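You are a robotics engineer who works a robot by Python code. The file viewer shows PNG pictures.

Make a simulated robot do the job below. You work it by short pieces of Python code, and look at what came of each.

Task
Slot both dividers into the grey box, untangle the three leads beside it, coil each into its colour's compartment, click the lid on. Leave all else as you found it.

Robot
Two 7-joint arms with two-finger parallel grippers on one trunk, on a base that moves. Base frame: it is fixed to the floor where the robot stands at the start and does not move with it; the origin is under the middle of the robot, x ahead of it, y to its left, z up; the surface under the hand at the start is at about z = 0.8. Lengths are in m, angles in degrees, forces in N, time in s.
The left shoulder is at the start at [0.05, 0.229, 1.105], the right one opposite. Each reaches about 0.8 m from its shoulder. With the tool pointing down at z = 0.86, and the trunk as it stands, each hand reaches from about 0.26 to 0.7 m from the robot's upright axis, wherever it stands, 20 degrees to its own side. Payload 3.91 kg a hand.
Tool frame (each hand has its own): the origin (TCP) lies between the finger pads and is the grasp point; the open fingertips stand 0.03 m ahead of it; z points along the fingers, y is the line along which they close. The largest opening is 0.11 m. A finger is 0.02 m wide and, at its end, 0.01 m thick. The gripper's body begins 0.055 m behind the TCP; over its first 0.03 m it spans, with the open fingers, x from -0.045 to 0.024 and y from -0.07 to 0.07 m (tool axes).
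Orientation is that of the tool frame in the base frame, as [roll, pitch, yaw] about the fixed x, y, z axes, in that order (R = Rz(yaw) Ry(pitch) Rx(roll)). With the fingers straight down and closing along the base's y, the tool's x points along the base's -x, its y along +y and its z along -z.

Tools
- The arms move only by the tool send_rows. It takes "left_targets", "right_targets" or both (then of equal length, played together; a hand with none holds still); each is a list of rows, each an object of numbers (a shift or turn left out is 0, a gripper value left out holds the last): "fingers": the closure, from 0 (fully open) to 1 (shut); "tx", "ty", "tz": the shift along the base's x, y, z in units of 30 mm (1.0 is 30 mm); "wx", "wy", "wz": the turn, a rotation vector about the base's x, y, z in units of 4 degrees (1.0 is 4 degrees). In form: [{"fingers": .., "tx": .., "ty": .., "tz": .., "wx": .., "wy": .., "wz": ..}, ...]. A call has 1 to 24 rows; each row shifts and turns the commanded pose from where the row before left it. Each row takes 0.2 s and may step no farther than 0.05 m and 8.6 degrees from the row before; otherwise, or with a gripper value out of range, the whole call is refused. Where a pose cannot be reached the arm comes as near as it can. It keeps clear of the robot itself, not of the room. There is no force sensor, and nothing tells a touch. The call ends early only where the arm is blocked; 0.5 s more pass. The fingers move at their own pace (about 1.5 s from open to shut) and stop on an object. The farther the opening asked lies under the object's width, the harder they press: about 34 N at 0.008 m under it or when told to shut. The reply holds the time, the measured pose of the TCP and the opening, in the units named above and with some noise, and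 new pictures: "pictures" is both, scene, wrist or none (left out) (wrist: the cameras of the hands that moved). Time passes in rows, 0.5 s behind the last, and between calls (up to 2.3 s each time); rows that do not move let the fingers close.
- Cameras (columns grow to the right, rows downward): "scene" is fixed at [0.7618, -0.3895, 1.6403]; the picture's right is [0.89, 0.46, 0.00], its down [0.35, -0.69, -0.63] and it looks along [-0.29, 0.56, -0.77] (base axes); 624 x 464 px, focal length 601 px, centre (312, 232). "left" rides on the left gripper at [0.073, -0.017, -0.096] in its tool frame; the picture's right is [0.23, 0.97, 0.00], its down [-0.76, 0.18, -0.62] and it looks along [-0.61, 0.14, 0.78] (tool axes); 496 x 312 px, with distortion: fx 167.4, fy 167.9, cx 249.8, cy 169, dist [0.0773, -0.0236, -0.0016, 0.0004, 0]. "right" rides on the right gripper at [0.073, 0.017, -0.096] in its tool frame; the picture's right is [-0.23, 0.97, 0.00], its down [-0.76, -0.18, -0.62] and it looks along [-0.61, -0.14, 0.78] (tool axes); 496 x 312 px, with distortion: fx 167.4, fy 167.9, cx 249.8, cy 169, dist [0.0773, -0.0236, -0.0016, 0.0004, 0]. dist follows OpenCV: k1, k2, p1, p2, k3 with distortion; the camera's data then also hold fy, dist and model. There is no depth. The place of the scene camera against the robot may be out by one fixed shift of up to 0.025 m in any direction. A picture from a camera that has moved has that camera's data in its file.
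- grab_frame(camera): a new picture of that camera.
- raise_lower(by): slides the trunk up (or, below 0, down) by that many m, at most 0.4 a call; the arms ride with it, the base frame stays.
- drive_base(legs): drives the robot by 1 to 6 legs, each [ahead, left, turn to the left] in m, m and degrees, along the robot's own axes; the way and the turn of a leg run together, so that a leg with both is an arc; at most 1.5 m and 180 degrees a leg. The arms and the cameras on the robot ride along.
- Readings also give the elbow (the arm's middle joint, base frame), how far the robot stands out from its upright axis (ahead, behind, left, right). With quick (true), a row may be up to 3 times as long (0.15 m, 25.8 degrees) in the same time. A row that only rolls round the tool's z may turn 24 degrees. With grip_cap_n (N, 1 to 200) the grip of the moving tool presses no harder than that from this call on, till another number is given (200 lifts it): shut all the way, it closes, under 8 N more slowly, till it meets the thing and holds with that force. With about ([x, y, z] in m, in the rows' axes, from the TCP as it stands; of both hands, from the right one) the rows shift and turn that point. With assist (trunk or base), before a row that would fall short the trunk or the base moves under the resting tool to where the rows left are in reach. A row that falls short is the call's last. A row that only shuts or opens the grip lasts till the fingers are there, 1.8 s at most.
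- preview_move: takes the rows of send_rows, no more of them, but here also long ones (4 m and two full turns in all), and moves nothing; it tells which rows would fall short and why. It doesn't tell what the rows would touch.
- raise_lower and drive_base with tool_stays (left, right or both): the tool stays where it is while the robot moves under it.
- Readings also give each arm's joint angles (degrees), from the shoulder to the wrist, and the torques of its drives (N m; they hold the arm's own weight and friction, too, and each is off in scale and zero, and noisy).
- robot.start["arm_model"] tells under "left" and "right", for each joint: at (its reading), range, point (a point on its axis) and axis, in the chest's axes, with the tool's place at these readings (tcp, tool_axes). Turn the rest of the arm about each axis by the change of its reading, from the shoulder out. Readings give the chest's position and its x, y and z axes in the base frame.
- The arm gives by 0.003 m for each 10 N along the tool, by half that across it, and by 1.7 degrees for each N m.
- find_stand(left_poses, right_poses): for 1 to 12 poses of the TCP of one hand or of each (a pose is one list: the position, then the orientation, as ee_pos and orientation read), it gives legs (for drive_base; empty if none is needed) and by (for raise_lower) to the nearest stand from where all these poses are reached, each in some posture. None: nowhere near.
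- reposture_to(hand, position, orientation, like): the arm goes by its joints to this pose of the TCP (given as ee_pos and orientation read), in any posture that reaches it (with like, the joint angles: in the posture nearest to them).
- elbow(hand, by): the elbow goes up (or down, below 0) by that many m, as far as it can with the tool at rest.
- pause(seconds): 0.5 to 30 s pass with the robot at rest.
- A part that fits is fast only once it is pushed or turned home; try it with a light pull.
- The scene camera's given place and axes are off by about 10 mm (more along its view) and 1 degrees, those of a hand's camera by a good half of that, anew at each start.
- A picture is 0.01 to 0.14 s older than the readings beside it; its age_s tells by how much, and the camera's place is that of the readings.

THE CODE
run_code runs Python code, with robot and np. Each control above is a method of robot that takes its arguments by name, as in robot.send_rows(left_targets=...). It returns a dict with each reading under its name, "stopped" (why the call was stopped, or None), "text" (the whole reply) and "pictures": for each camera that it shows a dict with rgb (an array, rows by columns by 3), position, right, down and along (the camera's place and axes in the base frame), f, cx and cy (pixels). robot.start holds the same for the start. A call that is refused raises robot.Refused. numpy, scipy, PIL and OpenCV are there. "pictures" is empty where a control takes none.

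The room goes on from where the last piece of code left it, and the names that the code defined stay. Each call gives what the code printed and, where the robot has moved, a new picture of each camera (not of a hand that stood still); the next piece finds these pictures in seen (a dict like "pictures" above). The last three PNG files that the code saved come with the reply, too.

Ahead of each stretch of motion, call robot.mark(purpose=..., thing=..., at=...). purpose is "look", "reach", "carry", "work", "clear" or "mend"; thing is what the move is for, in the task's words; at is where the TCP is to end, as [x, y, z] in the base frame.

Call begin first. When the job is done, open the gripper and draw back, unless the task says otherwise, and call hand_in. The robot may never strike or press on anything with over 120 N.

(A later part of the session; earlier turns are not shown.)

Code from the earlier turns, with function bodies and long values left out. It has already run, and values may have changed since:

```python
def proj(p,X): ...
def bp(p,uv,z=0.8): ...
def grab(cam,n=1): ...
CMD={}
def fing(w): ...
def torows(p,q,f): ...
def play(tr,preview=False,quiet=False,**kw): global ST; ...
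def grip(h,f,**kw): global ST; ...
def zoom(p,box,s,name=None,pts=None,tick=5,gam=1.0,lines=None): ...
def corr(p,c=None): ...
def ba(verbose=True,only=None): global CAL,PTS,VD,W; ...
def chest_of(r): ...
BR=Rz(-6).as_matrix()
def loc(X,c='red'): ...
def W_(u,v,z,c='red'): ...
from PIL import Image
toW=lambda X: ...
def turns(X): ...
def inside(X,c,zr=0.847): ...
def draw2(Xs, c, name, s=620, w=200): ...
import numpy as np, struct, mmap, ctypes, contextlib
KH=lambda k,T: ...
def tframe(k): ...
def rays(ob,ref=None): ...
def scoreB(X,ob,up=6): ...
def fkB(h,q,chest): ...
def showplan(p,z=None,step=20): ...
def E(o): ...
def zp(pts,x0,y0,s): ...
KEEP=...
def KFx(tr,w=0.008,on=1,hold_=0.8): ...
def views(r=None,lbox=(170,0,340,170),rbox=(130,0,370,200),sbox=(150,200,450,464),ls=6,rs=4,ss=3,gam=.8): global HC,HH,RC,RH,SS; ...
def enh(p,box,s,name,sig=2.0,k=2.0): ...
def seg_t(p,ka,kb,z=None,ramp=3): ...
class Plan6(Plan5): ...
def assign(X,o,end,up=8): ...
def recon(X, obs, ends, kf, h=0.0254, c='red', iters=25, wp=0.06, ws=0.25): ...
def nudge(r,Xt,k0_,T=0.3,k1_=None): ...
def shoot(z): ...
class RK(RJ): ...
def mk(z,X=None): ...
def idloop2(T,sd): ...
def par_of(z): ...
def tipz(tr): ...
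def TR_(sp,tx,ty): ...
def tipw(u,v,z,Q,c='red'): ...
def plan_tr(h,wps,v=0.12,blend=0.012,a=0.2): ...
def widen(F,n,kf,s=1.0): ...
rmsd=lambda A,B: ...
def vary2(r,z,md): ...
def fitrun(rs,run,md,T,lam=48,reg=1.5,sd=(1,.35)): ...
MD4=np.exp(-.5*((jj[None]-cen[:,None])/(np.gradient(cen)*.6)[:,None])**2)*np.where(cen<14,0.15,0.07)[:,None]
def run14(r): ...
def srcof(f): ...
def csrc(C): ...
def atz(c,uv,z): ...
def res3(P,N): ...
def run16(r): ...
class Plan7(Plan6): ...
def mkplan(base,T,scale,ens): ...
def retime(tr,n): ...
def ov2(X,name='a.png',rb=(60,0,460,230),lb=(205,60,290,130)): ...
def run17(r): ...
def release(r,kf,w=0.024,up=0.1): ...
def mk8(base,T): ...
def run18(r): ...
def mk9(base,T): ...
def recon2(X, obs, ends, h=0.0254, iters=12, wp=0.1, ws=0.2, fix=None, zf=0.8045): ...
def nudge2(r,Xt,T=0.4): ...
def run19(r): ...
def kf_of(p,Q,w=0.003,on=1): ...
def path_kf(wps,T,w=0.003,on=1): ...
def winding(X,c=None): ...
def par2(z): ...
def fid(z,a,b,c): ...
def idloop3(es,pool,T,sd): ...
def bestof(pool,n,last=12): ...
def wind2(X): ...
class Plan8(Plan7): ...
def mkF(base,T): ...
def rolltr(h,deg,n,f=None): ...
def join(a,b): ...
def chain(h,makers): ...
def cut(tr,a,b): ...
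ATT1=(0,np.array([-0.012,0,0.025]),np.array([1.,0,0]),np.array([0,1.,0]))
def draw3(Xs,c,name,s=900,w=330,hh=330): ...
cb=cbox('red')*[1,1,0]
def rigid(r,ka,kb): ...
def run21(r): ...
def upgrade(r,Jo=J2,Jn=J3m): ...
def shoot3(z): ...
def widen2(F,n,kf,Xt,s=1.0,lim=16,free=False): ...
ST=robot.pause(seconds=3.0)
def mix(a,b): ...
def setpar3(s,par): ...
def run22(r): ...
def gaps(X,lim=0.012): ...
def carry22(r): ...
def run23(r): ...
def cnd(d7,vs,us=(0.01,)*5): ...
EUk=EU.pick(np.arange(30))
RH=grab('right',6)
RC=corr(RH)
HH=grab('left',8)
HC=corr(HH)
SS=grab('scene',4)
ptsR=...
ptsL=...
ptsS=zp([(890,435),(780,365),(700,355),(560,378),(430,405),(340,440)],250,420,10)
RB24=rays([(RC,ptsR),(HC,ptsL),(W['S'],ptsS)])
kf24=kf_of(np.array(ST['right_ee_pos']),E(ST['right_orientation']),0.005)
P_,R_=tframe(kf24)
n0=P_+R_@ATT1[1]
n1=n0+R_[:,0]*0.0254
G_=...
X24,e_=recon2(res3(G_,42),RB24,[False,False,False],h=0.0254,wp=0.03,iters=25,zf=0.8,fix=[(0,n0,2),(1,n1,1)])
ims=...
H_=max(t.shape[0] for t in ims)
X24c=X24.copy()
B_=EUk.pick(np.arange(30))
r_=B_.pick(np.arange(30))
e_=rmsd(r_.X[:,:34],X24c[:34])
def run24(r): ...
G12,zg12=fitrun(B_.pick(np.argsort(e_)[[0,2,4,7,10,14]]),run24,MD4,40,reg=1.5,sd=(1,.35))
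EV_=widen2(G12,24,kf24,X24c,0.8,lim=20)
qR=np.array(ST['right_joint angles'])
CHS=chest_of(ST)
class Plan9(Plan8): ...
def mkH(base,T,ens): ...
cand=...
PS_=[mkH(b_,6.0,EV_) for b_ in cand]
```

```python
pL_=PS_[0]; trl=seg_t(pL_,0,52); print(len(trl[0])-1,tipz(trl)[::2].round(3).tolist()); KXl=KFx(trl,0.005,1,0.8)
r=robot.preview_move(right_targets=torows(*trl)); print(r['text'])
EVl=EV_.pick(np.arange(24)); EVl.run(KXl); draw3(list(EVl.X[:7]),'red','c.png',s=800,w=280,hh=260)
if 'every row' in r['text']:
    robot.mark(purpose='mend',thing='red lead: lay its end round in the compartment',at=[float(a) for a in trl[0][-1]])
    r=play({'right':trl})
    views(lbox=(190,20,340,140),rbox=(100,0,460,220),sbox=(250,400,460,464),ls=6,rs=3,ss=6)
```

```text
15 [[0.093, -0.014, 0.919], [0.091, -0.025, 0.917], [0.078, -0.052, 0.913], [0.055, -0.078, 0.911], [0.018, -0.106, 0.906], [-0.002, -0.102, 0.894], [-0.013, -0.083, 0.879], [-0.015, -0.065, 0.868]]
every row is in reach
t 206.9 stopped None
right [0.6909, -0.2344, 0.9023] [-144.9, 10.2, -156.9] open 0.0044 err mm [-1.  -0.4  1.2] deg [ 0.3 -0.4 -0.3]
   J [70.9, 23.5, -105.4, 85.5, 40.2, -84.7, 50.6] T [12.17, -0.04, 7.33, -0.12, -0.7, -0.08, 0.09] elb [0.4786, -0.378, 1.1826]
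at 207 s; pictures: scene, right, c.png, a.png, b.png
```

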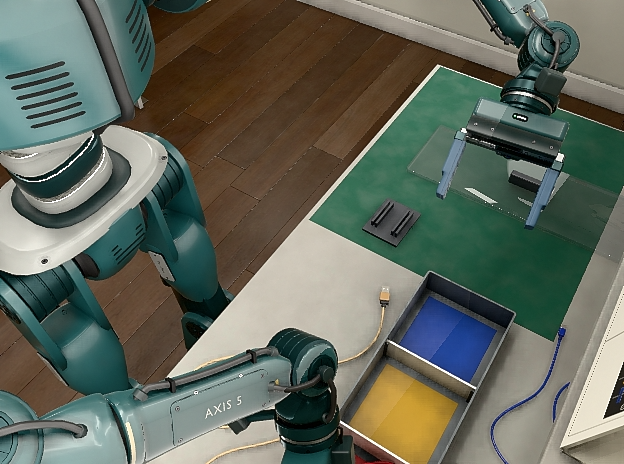

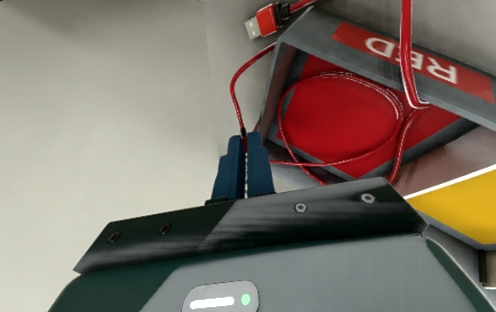

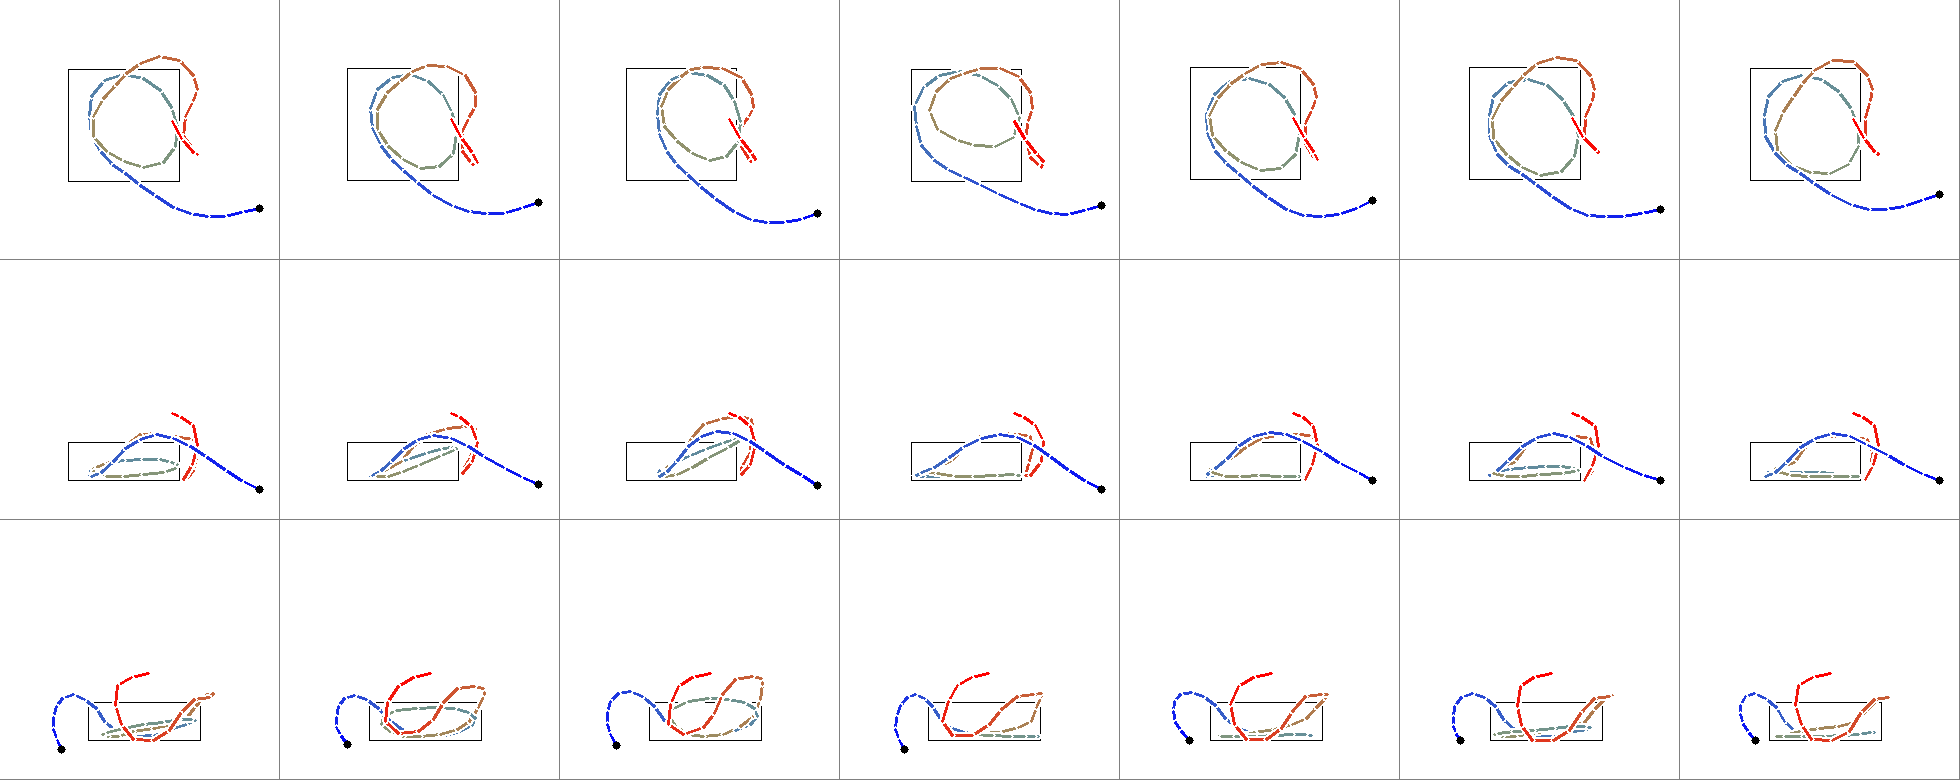

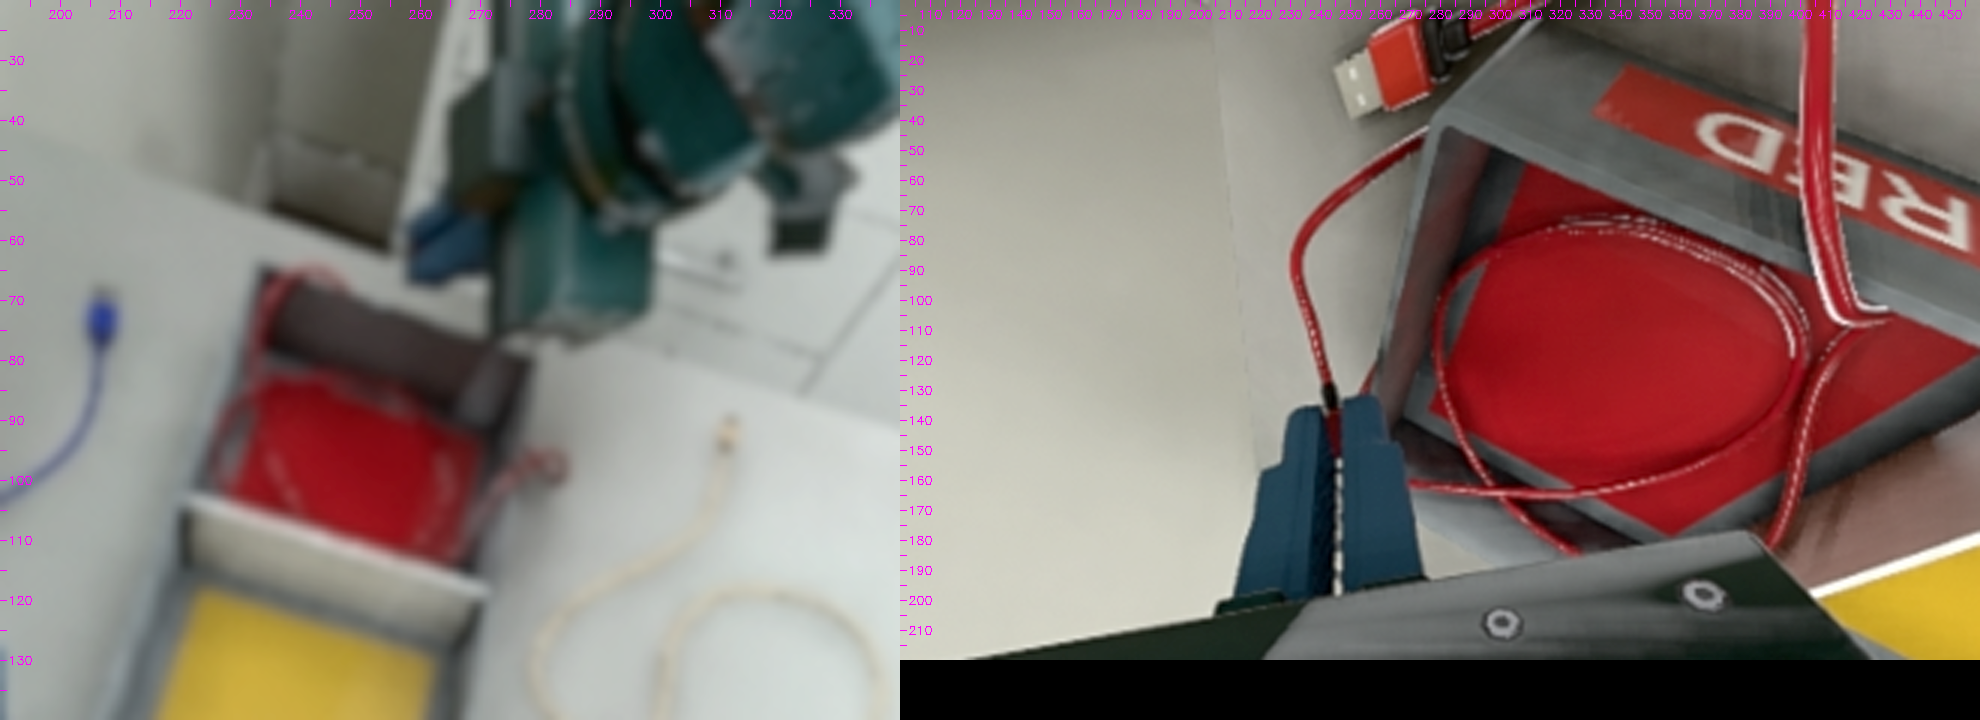

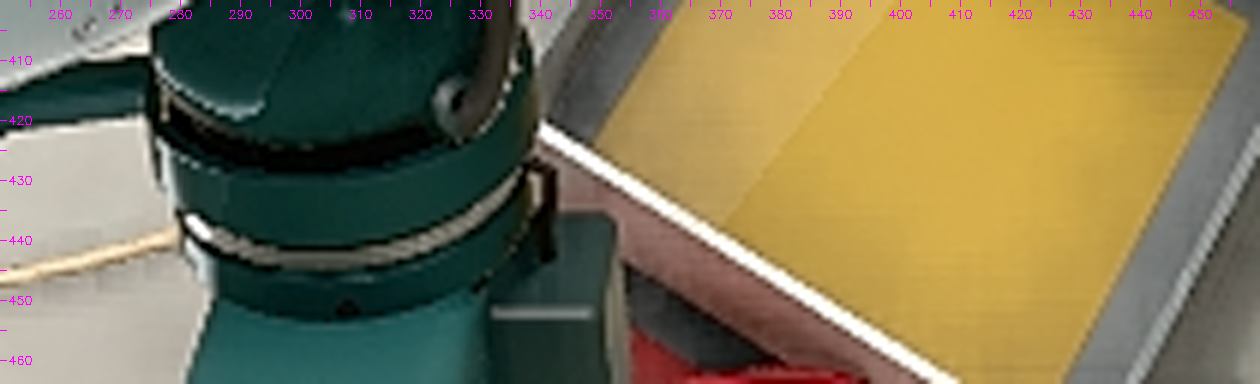

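```python
R25,L25=RH,HH
ptsR=zp([(1330,395),(1310,330),(1296,270),(1315,215),(1370,165),(1425,135),(1368,385),(1410,485),(1520,495),(1640,487),(1740,445),(1795,380),(1795,320),(1750,265),(1660,228),(1580,222),(1500,245),(1445,295),(1440,360),(1465,440),(1510,505),(1578,552),(1772,545),(1795,480),(1810,400),(1840,345),(1878,318),(1840,315),(1820,220),(1818,100),(1818,0),(1540,5),(1470,30),(1345,90)],100-900/3,0,3)
ptsL=zp([(335,285),(305,270),(275,290),(258,340),(258,420),(272,462),(300,510),(445,470),(390,395),(300,372),(245,398),(222,440),(222,480),(455,550),(490,500),(520,468),(548,458)],190,20,6)
RB25=rays([(RC,ptsR),(HC,ptsL)])
kf25=kf_of(np.array(ST['right_ee_pos']),E(ST['right_orientation']),0.005); P_,R_=tframe(kf25); n0=P_+R_@ATT1[1]; n1=n0+R_[:,0]*0.0254
Xg_=EVl.X[np.argmin([scoreB(EVl.X[j:j+1,:33],[(RB25[0][0],RB25[0][1][:22],.3)])[0] for j in range(24)])].copy()
tl=np.array([[-.06,.03,.83],[-.068,.015,.848],[-.085,0,.856],[-.105,-.015,.845],[-.11,-.03,.825],[-.10,-.05,.808],[-.085,-.07,.802],[-.07,-.09,.802],[-.06,-.11,.802]])+cb
print(loc(bp(RC,np.array(ptsR[-3:]),0.802)))
Xg_[34:]=res3(tl,8)
X25,e_=recon2(Xg_,RB25,[True,False],h=0.0254,wp=0.03,iters=25,zf=0.8,fix=[(0,n0,2),(1,n1,1)]); print(e_); print(np.round(X25-cb,3).tolist()); print(gaps(X25))
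ov2(X25,rb=(200,0,470,220),lb=(215,50,300,125)); draw3([X25],'red','b.png',s=1100,w=400,hh=330)
```

```text
[[-0.074 -0.069  0.802]
 [-0.066 -0.084  0.802]
 [-0.044 -0.117  0.802]]
[0.8 2.8]
[[0.005, -0.061, 0.884], [-0.017, -0.072, 0.879], [-0.037, -0.087, 0.871], [-0.049, -0.092, 0.849], [-0.048, -0.088, 0.824], [-0.04, -0.086, 0.8], [-0.017, -0.075, 0.8], [0.002, -0.071, 0.817], [0.018, -0.076, 0.836], [0.041, -0.083, 0.845], [0.061, -0.068, 0.841], [0.066, -0.043, 0.84], [0.066, -0.018, 0.84], [0.055, -0.005, 0.822], [0.041, 0.014, 0.813], [0.023, 0.032, 0.813], [-0.002, 0.035, 0.817], [-0.027, 0.03, 0.819], [-0.047, 0.015, 0.822], [-0.052, -0.009, 0.815], [-0.043, -0.031, 0.806], [-0.028, -0.051, 0.8], [-0.008, -0.066, 0.801], [0.017, -0.066, 0.804], [0.037, -0.052, 0.811], [0.052, -0.032, 0.818], [0.061, -0.009, 0.824], [0.064, 0.016, 0.828], [0.056, 0.04, 0.828], [0.038, 0.058, 0.825], [0.015, 0.065, 0.816], [-0.004, 0.052, 0.805], [-0.025, 0.038, 0.805], [-0.046, 0.029, 0.816], [-0.06, 0.021, 0.835], [-0.069, 0.008, 0.856], [-0.085, -0.01, 0.865], [-0.094, -0.02, 0.844], [-0.1, -0.032, 0.823], [-0.093, -0.051, 0.807], [-0.075, -0.068, 0.8], [-0.063, -0.09, 0.804], [-0.051, -0.109, 0.815]]
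[(np.float64(6.3), np.float64(22.0), [3.1, 7.4, -4.0]), (np.float64(12.8), np.float64(26.1), [4.4, 0.6, -1.5]), (np.float64(17.8), np.float64(33.2), [-5.6, 9.0, -1.2])]
at 207 s; pictures: a.png, b.png
```

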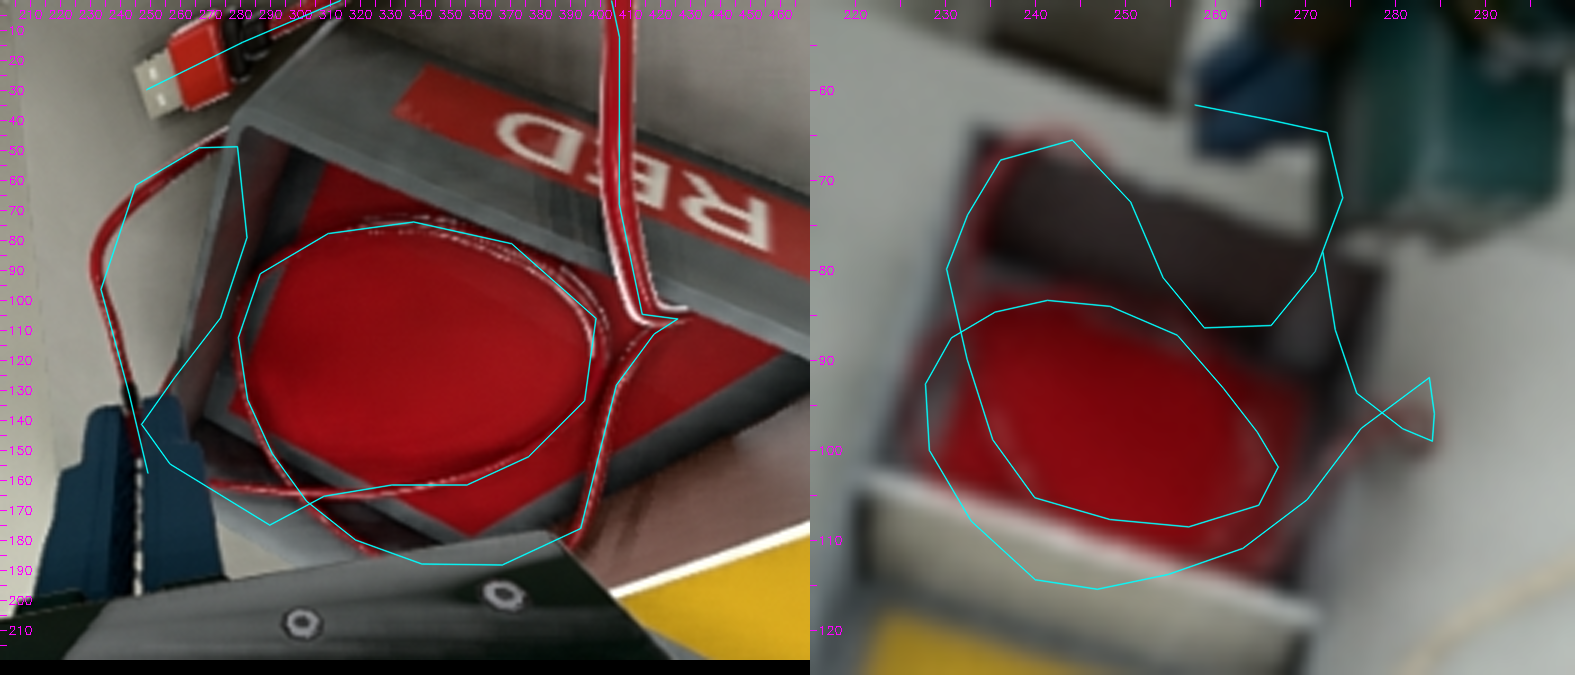

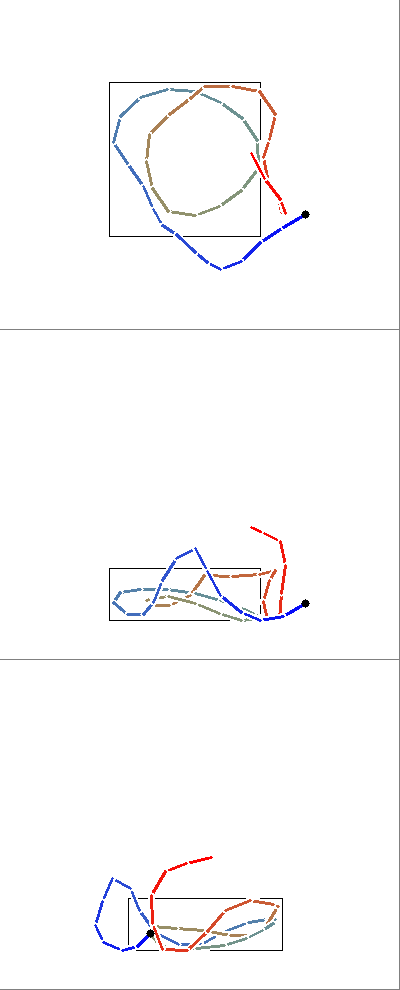

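```python
L_=X25-cb; L_[5:9,1]=[-0.084,-0.079,-0.078,-0.079]; L_[5:7,2]=[0.803,0.802]; L_[9]=[0.038,-0.080,0.850]; L_[10]=[0.056,-0.064,0.852]; L_[11]=[0.061,-0.04,0.845]; L_[12]=[0.057,-0.018,0.836]; L_[13]=[0.049,0.0,0.824]
L_[15:24,2]=[.808,.806,.806,.806,.805,.805,.805,.805,.806]; L_[16:20,0]+=[0,.001,.003,.003]; L_[22:24,1]=-0.065; L_[40:,2]=0.8; L_[40:,:2]=[[-0.08,-0.068],[-0.065,-0.088],[-0.05,-0.11]]; L_[35,2]=0.853; L_[36,2]=0.858
X25c=res3(L_,42)+cb; print(np.linalg.norm(np.diff(X25c,axis=0),axis=1).mean(),gaps(X25c))
def run25(r):
    nudge(r,X24c,kf24,.1); r.run(KH(kf24,.3)); r.run(KXl); sc=[rmsd(r.X[:,:34],X25c[:34])]; nudge(r,X25c,kf25*np.r_[np.ones(13),0],.3); r.run(KH(kf25,1.0)); return np.c_[sc[0],rmsd(r.X[:,:34],X25c[:34]),rmsd(r.X[:,34:],X25c[34:])],np.array([1,1,.3])
G13,zg13=fitrun(EV_.pick(np.argsort(rmsd(EVl.X[:,:34],X25c[:34]))[[0,1,2,3,5,8]]),run25,MD4,100,reg=1.5,sd=(1,.35))
EW_=widen2(G13,24,kf25,X25c,0.8,lim=20)
qR=np.array(ST['right_joint angles']); CHS=chest_of(ST); print(qR)
cand=[[[0.0,-0.02,0.90,-112,60,-70,70],[0.015,0.0,0.875,-118,68,-62,88],[0.0,0.03,0.85,-119,80,-60,102]],
      [[-0.03,-0.03,0.93,-112,65,-70,85],[-0.03,0.04,0.91,-118,85,-60,120],[0.0,0.03,0.855,-119,95,-55,150]]]
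PS_=[mkH(b_,4.4,EW_) for b_ in cand]
for p in PS_:
    p.opt(140,lam=64,sub=3,sd=(1.0,.3)); showplan(p); X=p.S[-1,0][:,:34]; print((~inside(X,'red')).sum(1),turns(X).round(1),winding(X).round(1))
draw2(np.array([p.S[-1,0][:9] for p in PS_]),'red','a.png',s=800,w=220)
```

```text
0.024525872185132518 [(np.float64(12.5), np.float64(25.8), [6.8, -0.6, -7.4]), (np.float64(17.0), np.float64(32.4), [-2.5, 6.6, 2.2])]
iterations 37
8.0 [10.  6.  5.] [0.306 0.01  0.726 0.052 0.316 0.802 1.104] 0.9
8.0 [10.  5.  4.] [0.255 0.011 1.092 0.073 0.275 0.819 1.135] -0.8
8.0 [10.  5.  4.] [0.255 0.009 0.837 0.021 0.267 0.725 1.998] -0.1
8.0 [9. 6. 4.] [0.342 0.011 0.431 0.03  0.38  0.848 0.59 ] 0.2
8.0 [10.  6.  4.] [0.264 0.01  0.912 0.034 0.32  0.768 1.372] -1.1
9.0 [10.  6.  4.] [0.329 0.013 1.718 0.02  0.149 0.752 0.394] 0.4
kept 24 [7. 8. 5. 7. 6. 6. 7. 6. 6. 8. 7. 6. 6. 5. 5. 7. 7. 6. 7. 5. 6. 8. 6. 6.]
[  70.9   23.5 -105.4   85.5   40.2  -84.7   50.6]
it 66 med 0.62 | mean: 0.56 arm 0.12 [ 8  7  8  8  8  8  8 12  8  8  8  8  8  8  8 11] [2.4 2.3 2.4 2.4 2.3 2.4 2.3 2.4 2.3 2.3]
0 [-0.014 -0.055  0.901] [ 20.  25. -27.] [  71.   24. -105.   86.   40.  -85.   51.]
20 [0.006 0.008 0.888] [  9.  32. -12.] [  72.   19. -109.   83.   38.  -69.   70.]
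40 [0.014 0.063 0.902] [-4. 36. -1.] [  76.   15. -114.   83.   37.  -59.   93.]
60 [0.005 0.054 0.908] [-17.  34.  -4.] [  79.   15. -116.   85.   41.  -62.  105.]
80 [-0.018  0.029  0.857] [-31.  24.  -3.] [  75.   18. -116.   81.   49.  -56.  112.]
88 [-0.021  0.026  0.849] [-33.  23.  -3.] [  74.   18. -116.   81.   50.  -55.  113.]
clear 0.007 at 76 lim [0. 0. 0. 0. 0. 0. 0.]
[0 0 0 0 0 0 0 4 0 0 0 0 0 0 0 3 0 0 0 1 0 0 0 0] [2.1 2.  2.1 2.1 2.  2.  2.  2.1 2.  2.  2.  2.1 2.1 1.9 2.  2.1 2.  2.1 2.  2.1 2.1 2.  2.  2. ] [2.3 2.2 2.2 2.3 2.2 2.3 2.3 2.2 2.2 2.2 2.1 2.3 2.3 2.1 2.2 2.2 2.2 2.3 2.2 2.1 2.3 2.2 2.2 2.3]
it 70 med 0.56 | mean: 0.58 arm 0.13 [ 7  7  7  7  8  8 10 11  7  7  9  8  7  9  7  8] [2.5 2.3 2.4 2.4 2.3 2.4 2.4 2.3 2.3 2.3]
0 [-0.014 -0.055  0.901] [ 20.  25. -27.] [  71.   24. -105.   86.   40.  -85.   51.]
20 [ 0.015 -0.     0.891] [  5.  26. -14.] [ 67.  20. -98.  78.  40. -74.  61.]
40 [0.017 0.043 0.895] [-15.  22.  -2.] [ 69.  18. -97.  76.  50. -65.  79.]
60 [-0.019  0.034  0.895] [-31.  13.  -2.] [  74.   20. -104.   80.   64.  -65.   94.]
80 [-0.022  0.031  0.865] [-46.  10.  -0.] [ 66.  20. -97.  75.  62. -66. 103.]
88 [-0.022  0.03   0.86 ] [-48.  10.  -0.] [ 65.  20. -95.  74.  61. -66. 103.]
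clear 0.008 at 82 lim [0. 0. 0. 0. 0. 0. 0.]
[0 0 0 0 1 0 2 4 0 0 1 0 0 1 0 0 2 0 0 7 0 0 0 0] [2.2 2.  2.1 2.1 2.1 2.1 2.1 2.  2.  2.  2.  2.1 2.1 1.9 2.  2.1 2.  2.1 2.1 2.  2.1 2.  2.1 2.1] [2.3 2.2 2.2 2.3 2.2 2.3 2.2 2.1 2.2 2.3 2.1 2.3 2.2 2.1 2.2 2.2 2.2 2.2 2.2 2.1 2.2 2.2 2.2 2.2]
at 207 s; pictures: a.png
```

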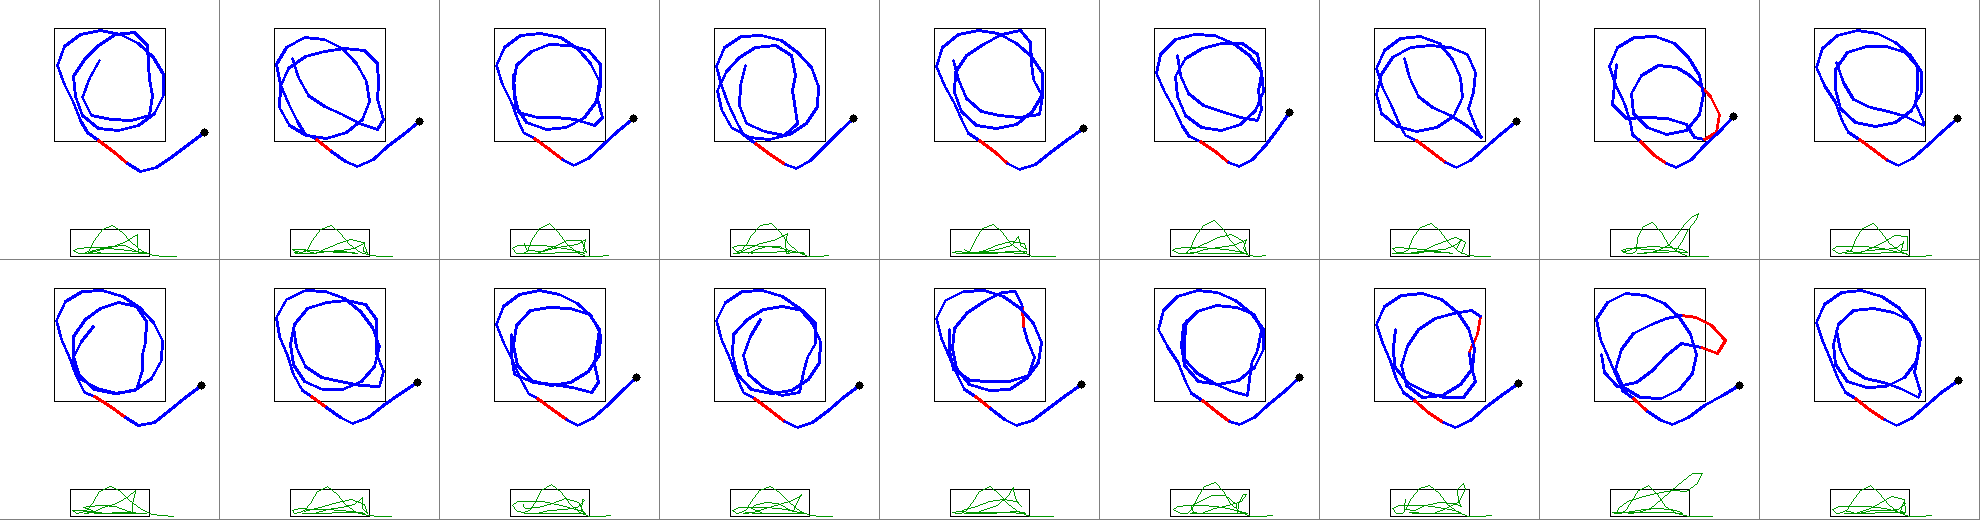

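```python
pM=PS_[0]; trm=seg_t(pM,0,pM.n); print(len(trm[0])-1,tipz(trm)[::2].round(3).tolist()); KXm=KFx(trm,0.005,1,0.8)
r=robot.preview_move(right_targets=torows(*trm)); print(r['text'])
EWm=EW_.pick(np.arange(24)); EWm.run(KXm); draw3(list(EWm.X[:7]),'red','c.png',s=1000,w=280,hh=260)
if 'every row' in r['text']:
    robot.mark(purpose='mend',thing='red lead: lay its end round in the compartment',at=[float(a) for a in trm[0][-1]])
    r=play({'right':trm})
    views(lbox=(190,20,340,140),rbox=(60,0,420,220),sbox=(250,400,460,464),ls=6,rs=3,ss=6)
```

```text
22 [[-0.015, -0.062, 0.867], [-0.01, -0.049, 0.864], [0.005, -0.01, 0.856], [0.016, 0.032, 0.855], [0.021, 0.062, 0.86], [0.023, 0.076, 0.872], [0.023, 0.078, 0.881], [0.016, 0.044, 0.882], [0.006, 0.035, 0.869], [-0.006, 0.026, 0.846], [-0.019, 0.019, 0.824], [-0.023, 0.016, 0.816]]
every row is in reach
t 211.7 stopped None
right [0.694, -0.1525, 0.8532] [171.4, 21.6, 144.6] open 0.0044 err mm [0.3 0.4 4.2] deg [ 0.2  0.1 -0.2]
   J [53.8, 21.9, -85.2, 81.1, 34.6, -69.3, 96.4] T [10.5, -0.33, 7.0, 3.49, -0.43, 0.3, 0.01] elb [0.4452, -0.3646, 1.11]
at 212 s; pictures: scene, right, c.png, a.png, b.png
```

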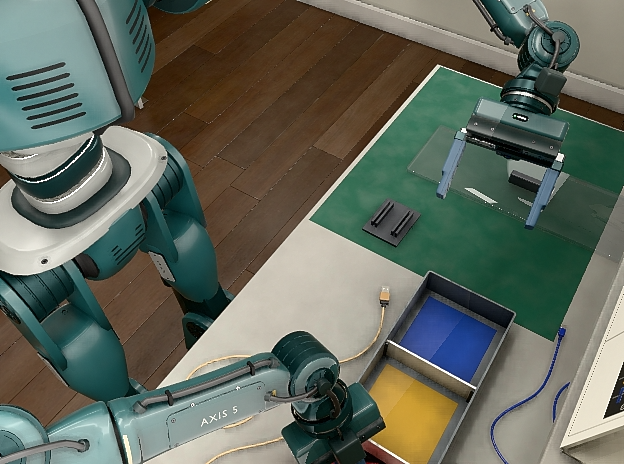

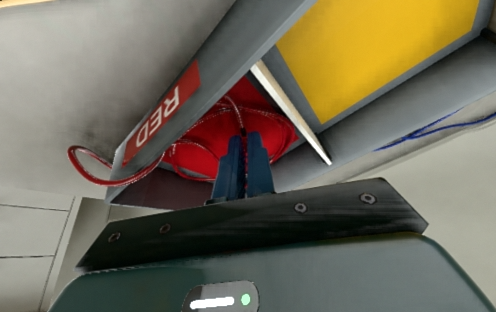

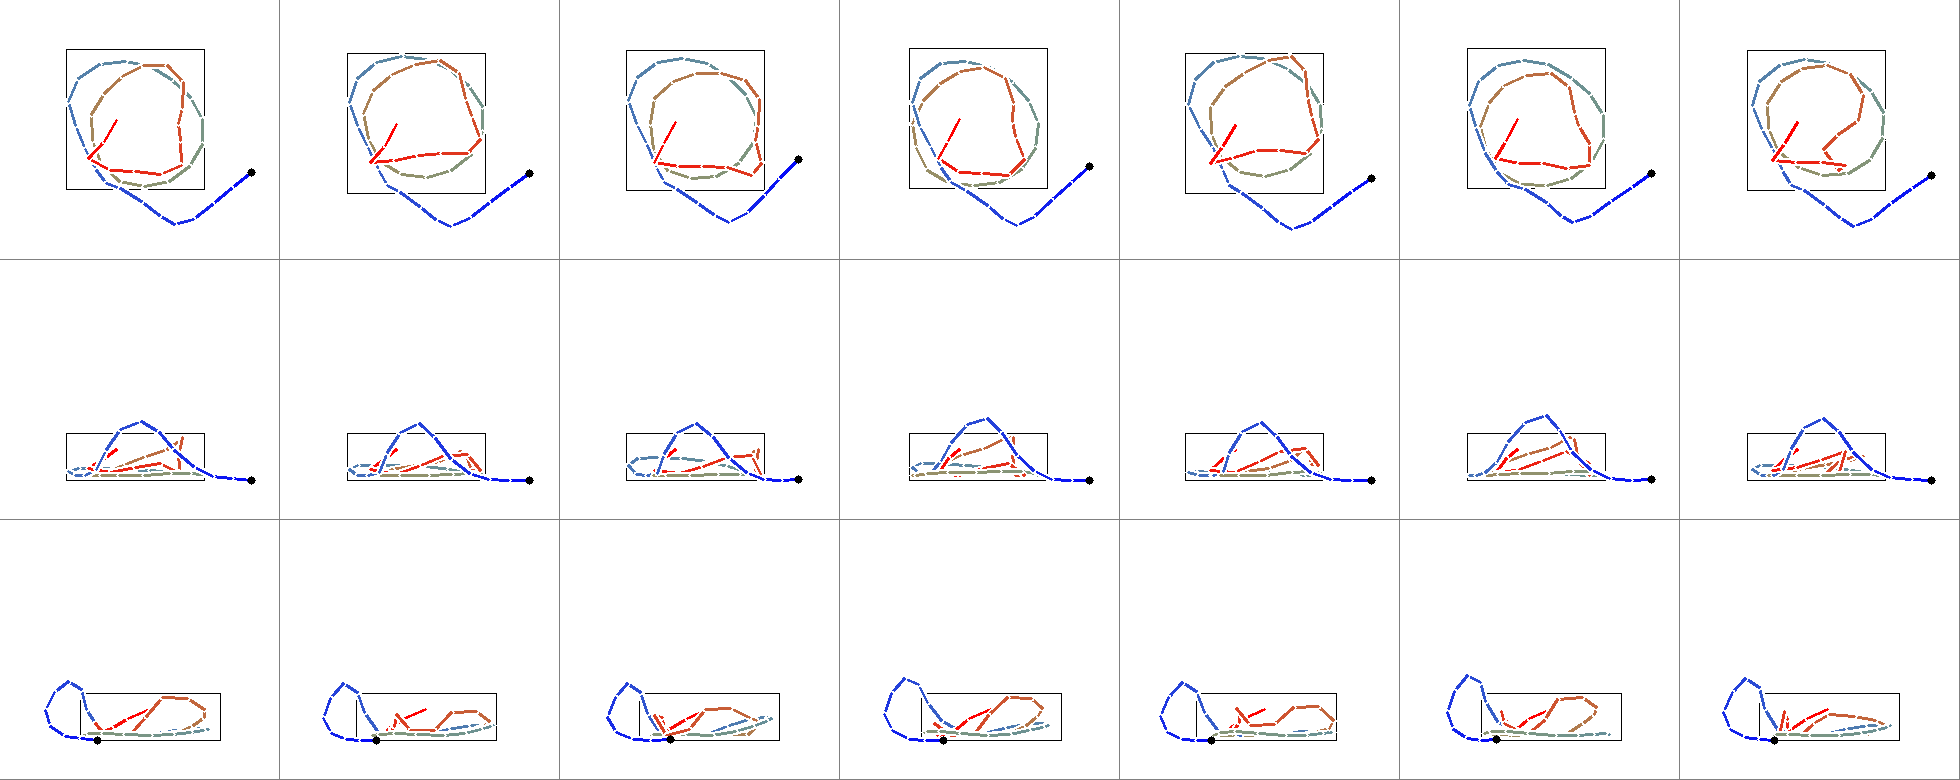

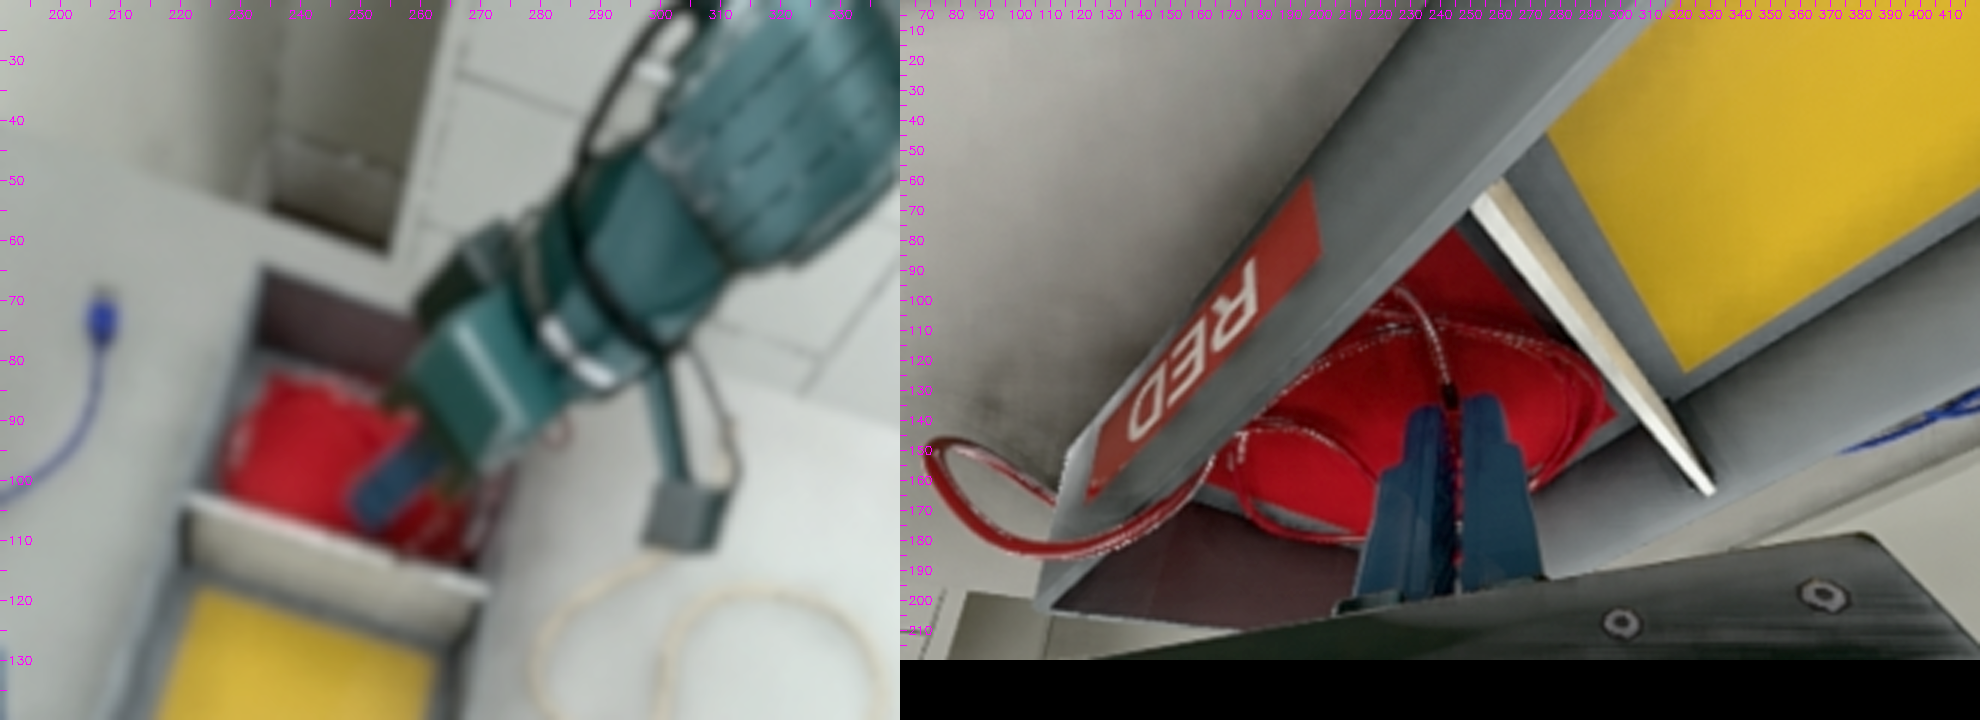

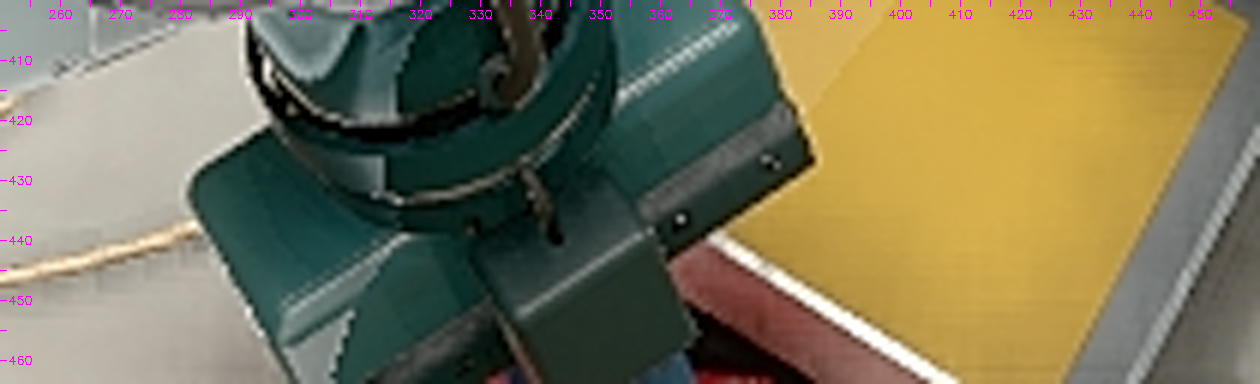

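```python
Qn=TR_(-60,0,0); pn=W_(-0.058,-0.095,0.915); p_,Q_,_=CMD['right']
robot.mark(purpose='clear',thing='red lead',at=[float(a) for a in p_])
grip('right',fing(0.02))
wps=[(p_+[-0.008,0,0.055],Q_),(W_(-0.04,-0.02,0.935),TR_(-45,10,0),fing(0.028)),(pn,Qn)]
trn=plan_tr('right',wps,v=0.11,blend=0.025); print(len(trn[0])-1)
r=robot.preview_move(right_targets=torows(*trn)); print(r['text'])
if 'every row' in r['text']:
    robot.mark(purpose='mend',thing='red lead: reach its big plug',at=[float(a) for a in pn])
    r=play({'right':trn})
    views(lbox=(190,20,340,140),rbox=(150,0,480,220),sbox=(250,400,460,464),ls=6,rs=3,ss=6)
```

```text
t 212.4 stopped None
right [0.6938, -0.1525, 0.853] [171.4, 21.6, 144.6] open 0.0196 err mm [0.1 0.4 4. ] deg [ 0.2  0.1 -0.2]
   J [53.7, 22.0, -85.2, 81.1, 34.7, -69.2, 96.4] T [11.16, -0.29, 6.97, 2.26, -0.7, 0.41, 0.07] elb [0.4452, -0.3646, 1.11]
15
every row is in reach
t 216.0 stopped None
right [0.6447, -0.2694, 0.9166] [180.0, 0.1, 119.7] open 0.0276 err mm [ 0.4 -0.2  1.6] deg [-0.1 -0.  -0.3]
   J [55.7, 40.0, -71.8, 89.2, 64.4, -84.6, 100.5] T [11.19, 1.22, 7.27, 2.19, -0.22, 0.16, 0.13] elb [0.4083, -0.4483, 1.1422]
at 216 s; pictures: scene, right, a.png, b.png
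```

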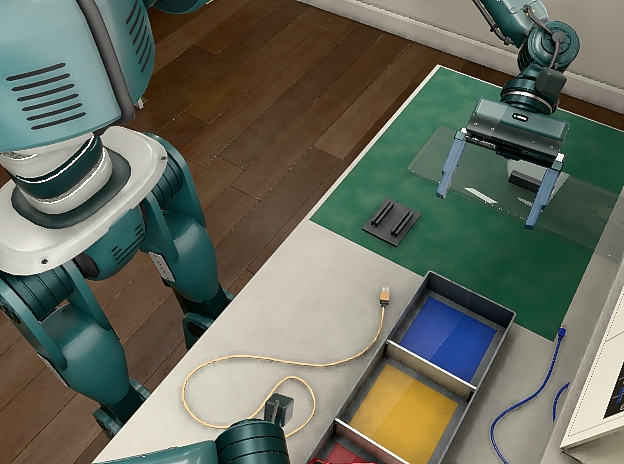

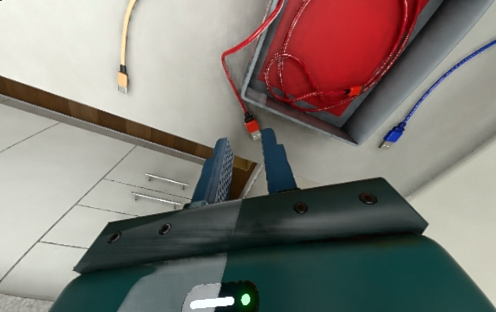

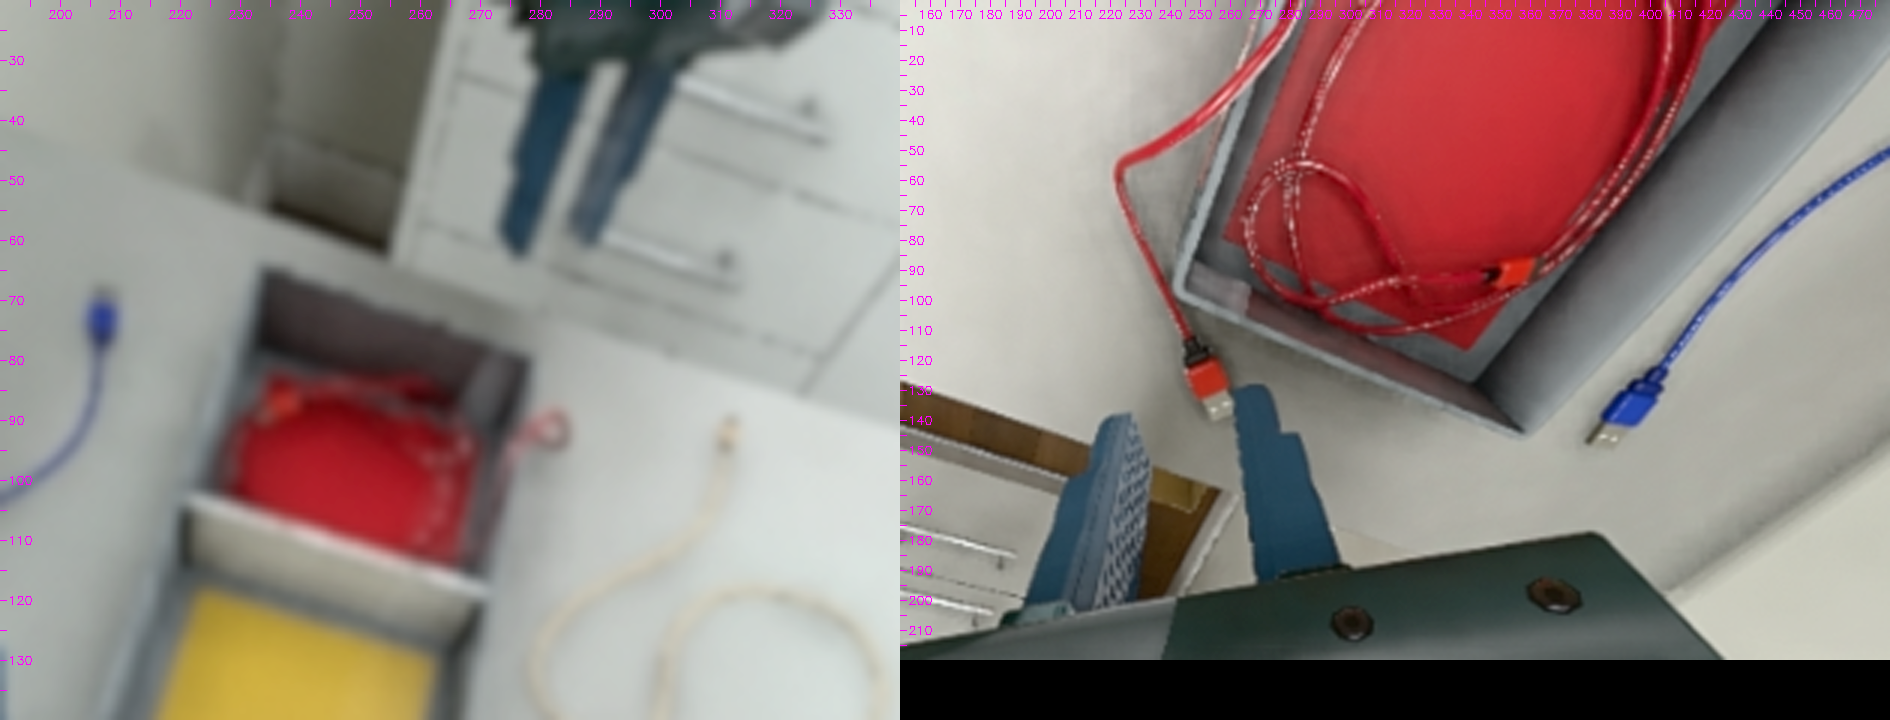

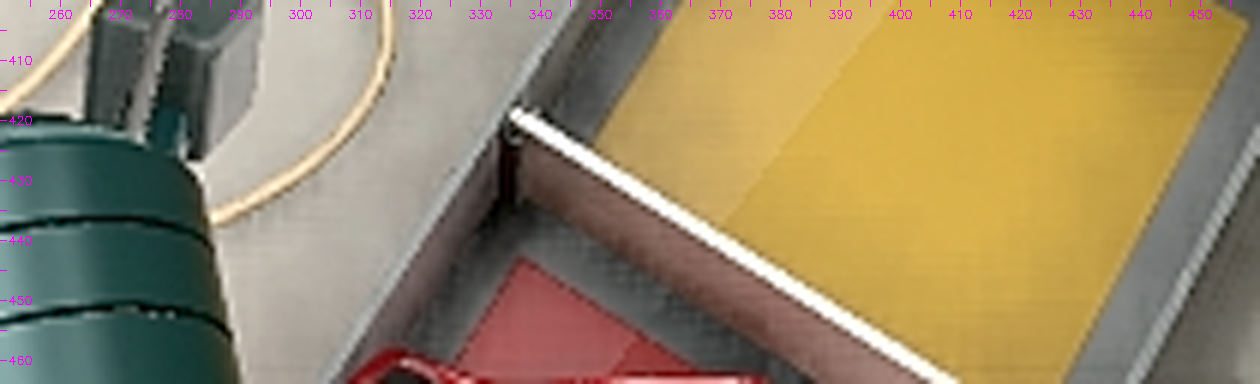

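```python
import time
views(lbox=(120,0,380,200),rbox=(130,20,370,220),sbox=(100,100,624,464),ls=3,rs=5,ss=3)
print(CMD)
```

```text
{'left': [array([0.732 , 0.1539, 1.085 ]), Rotation.from_matrix(array([[-0.    , -1.    , -0.    ],
                            [-0.4848,  0.    , -0.8746],
                            [ 0.8746,  0.    , -0.4848]])), 0.09090909090909083], 'right': [array([ 0.6443, -0.2692,  0.915 ]), Rotation.from_matrix(array([[-0.5  ,  0.866,  0.   ],
                            [ 0.866,  0.5  ,  0.   ],
                            [ 0.   ,  0.   , -1.   ]])), 0.7454545454545454], 'sim': [array([ 0.645, -0.142,  1.89 ]), Rotation.from_matrix(array([[ 0.6666,  0.0872,  0.7403],
                            [-0.0583,  0.9962, -0.0648],
                            [-0.7431,  0.    ,  0.6691]])), 1]}
at 216 s; pictures: a.png, b.png
```

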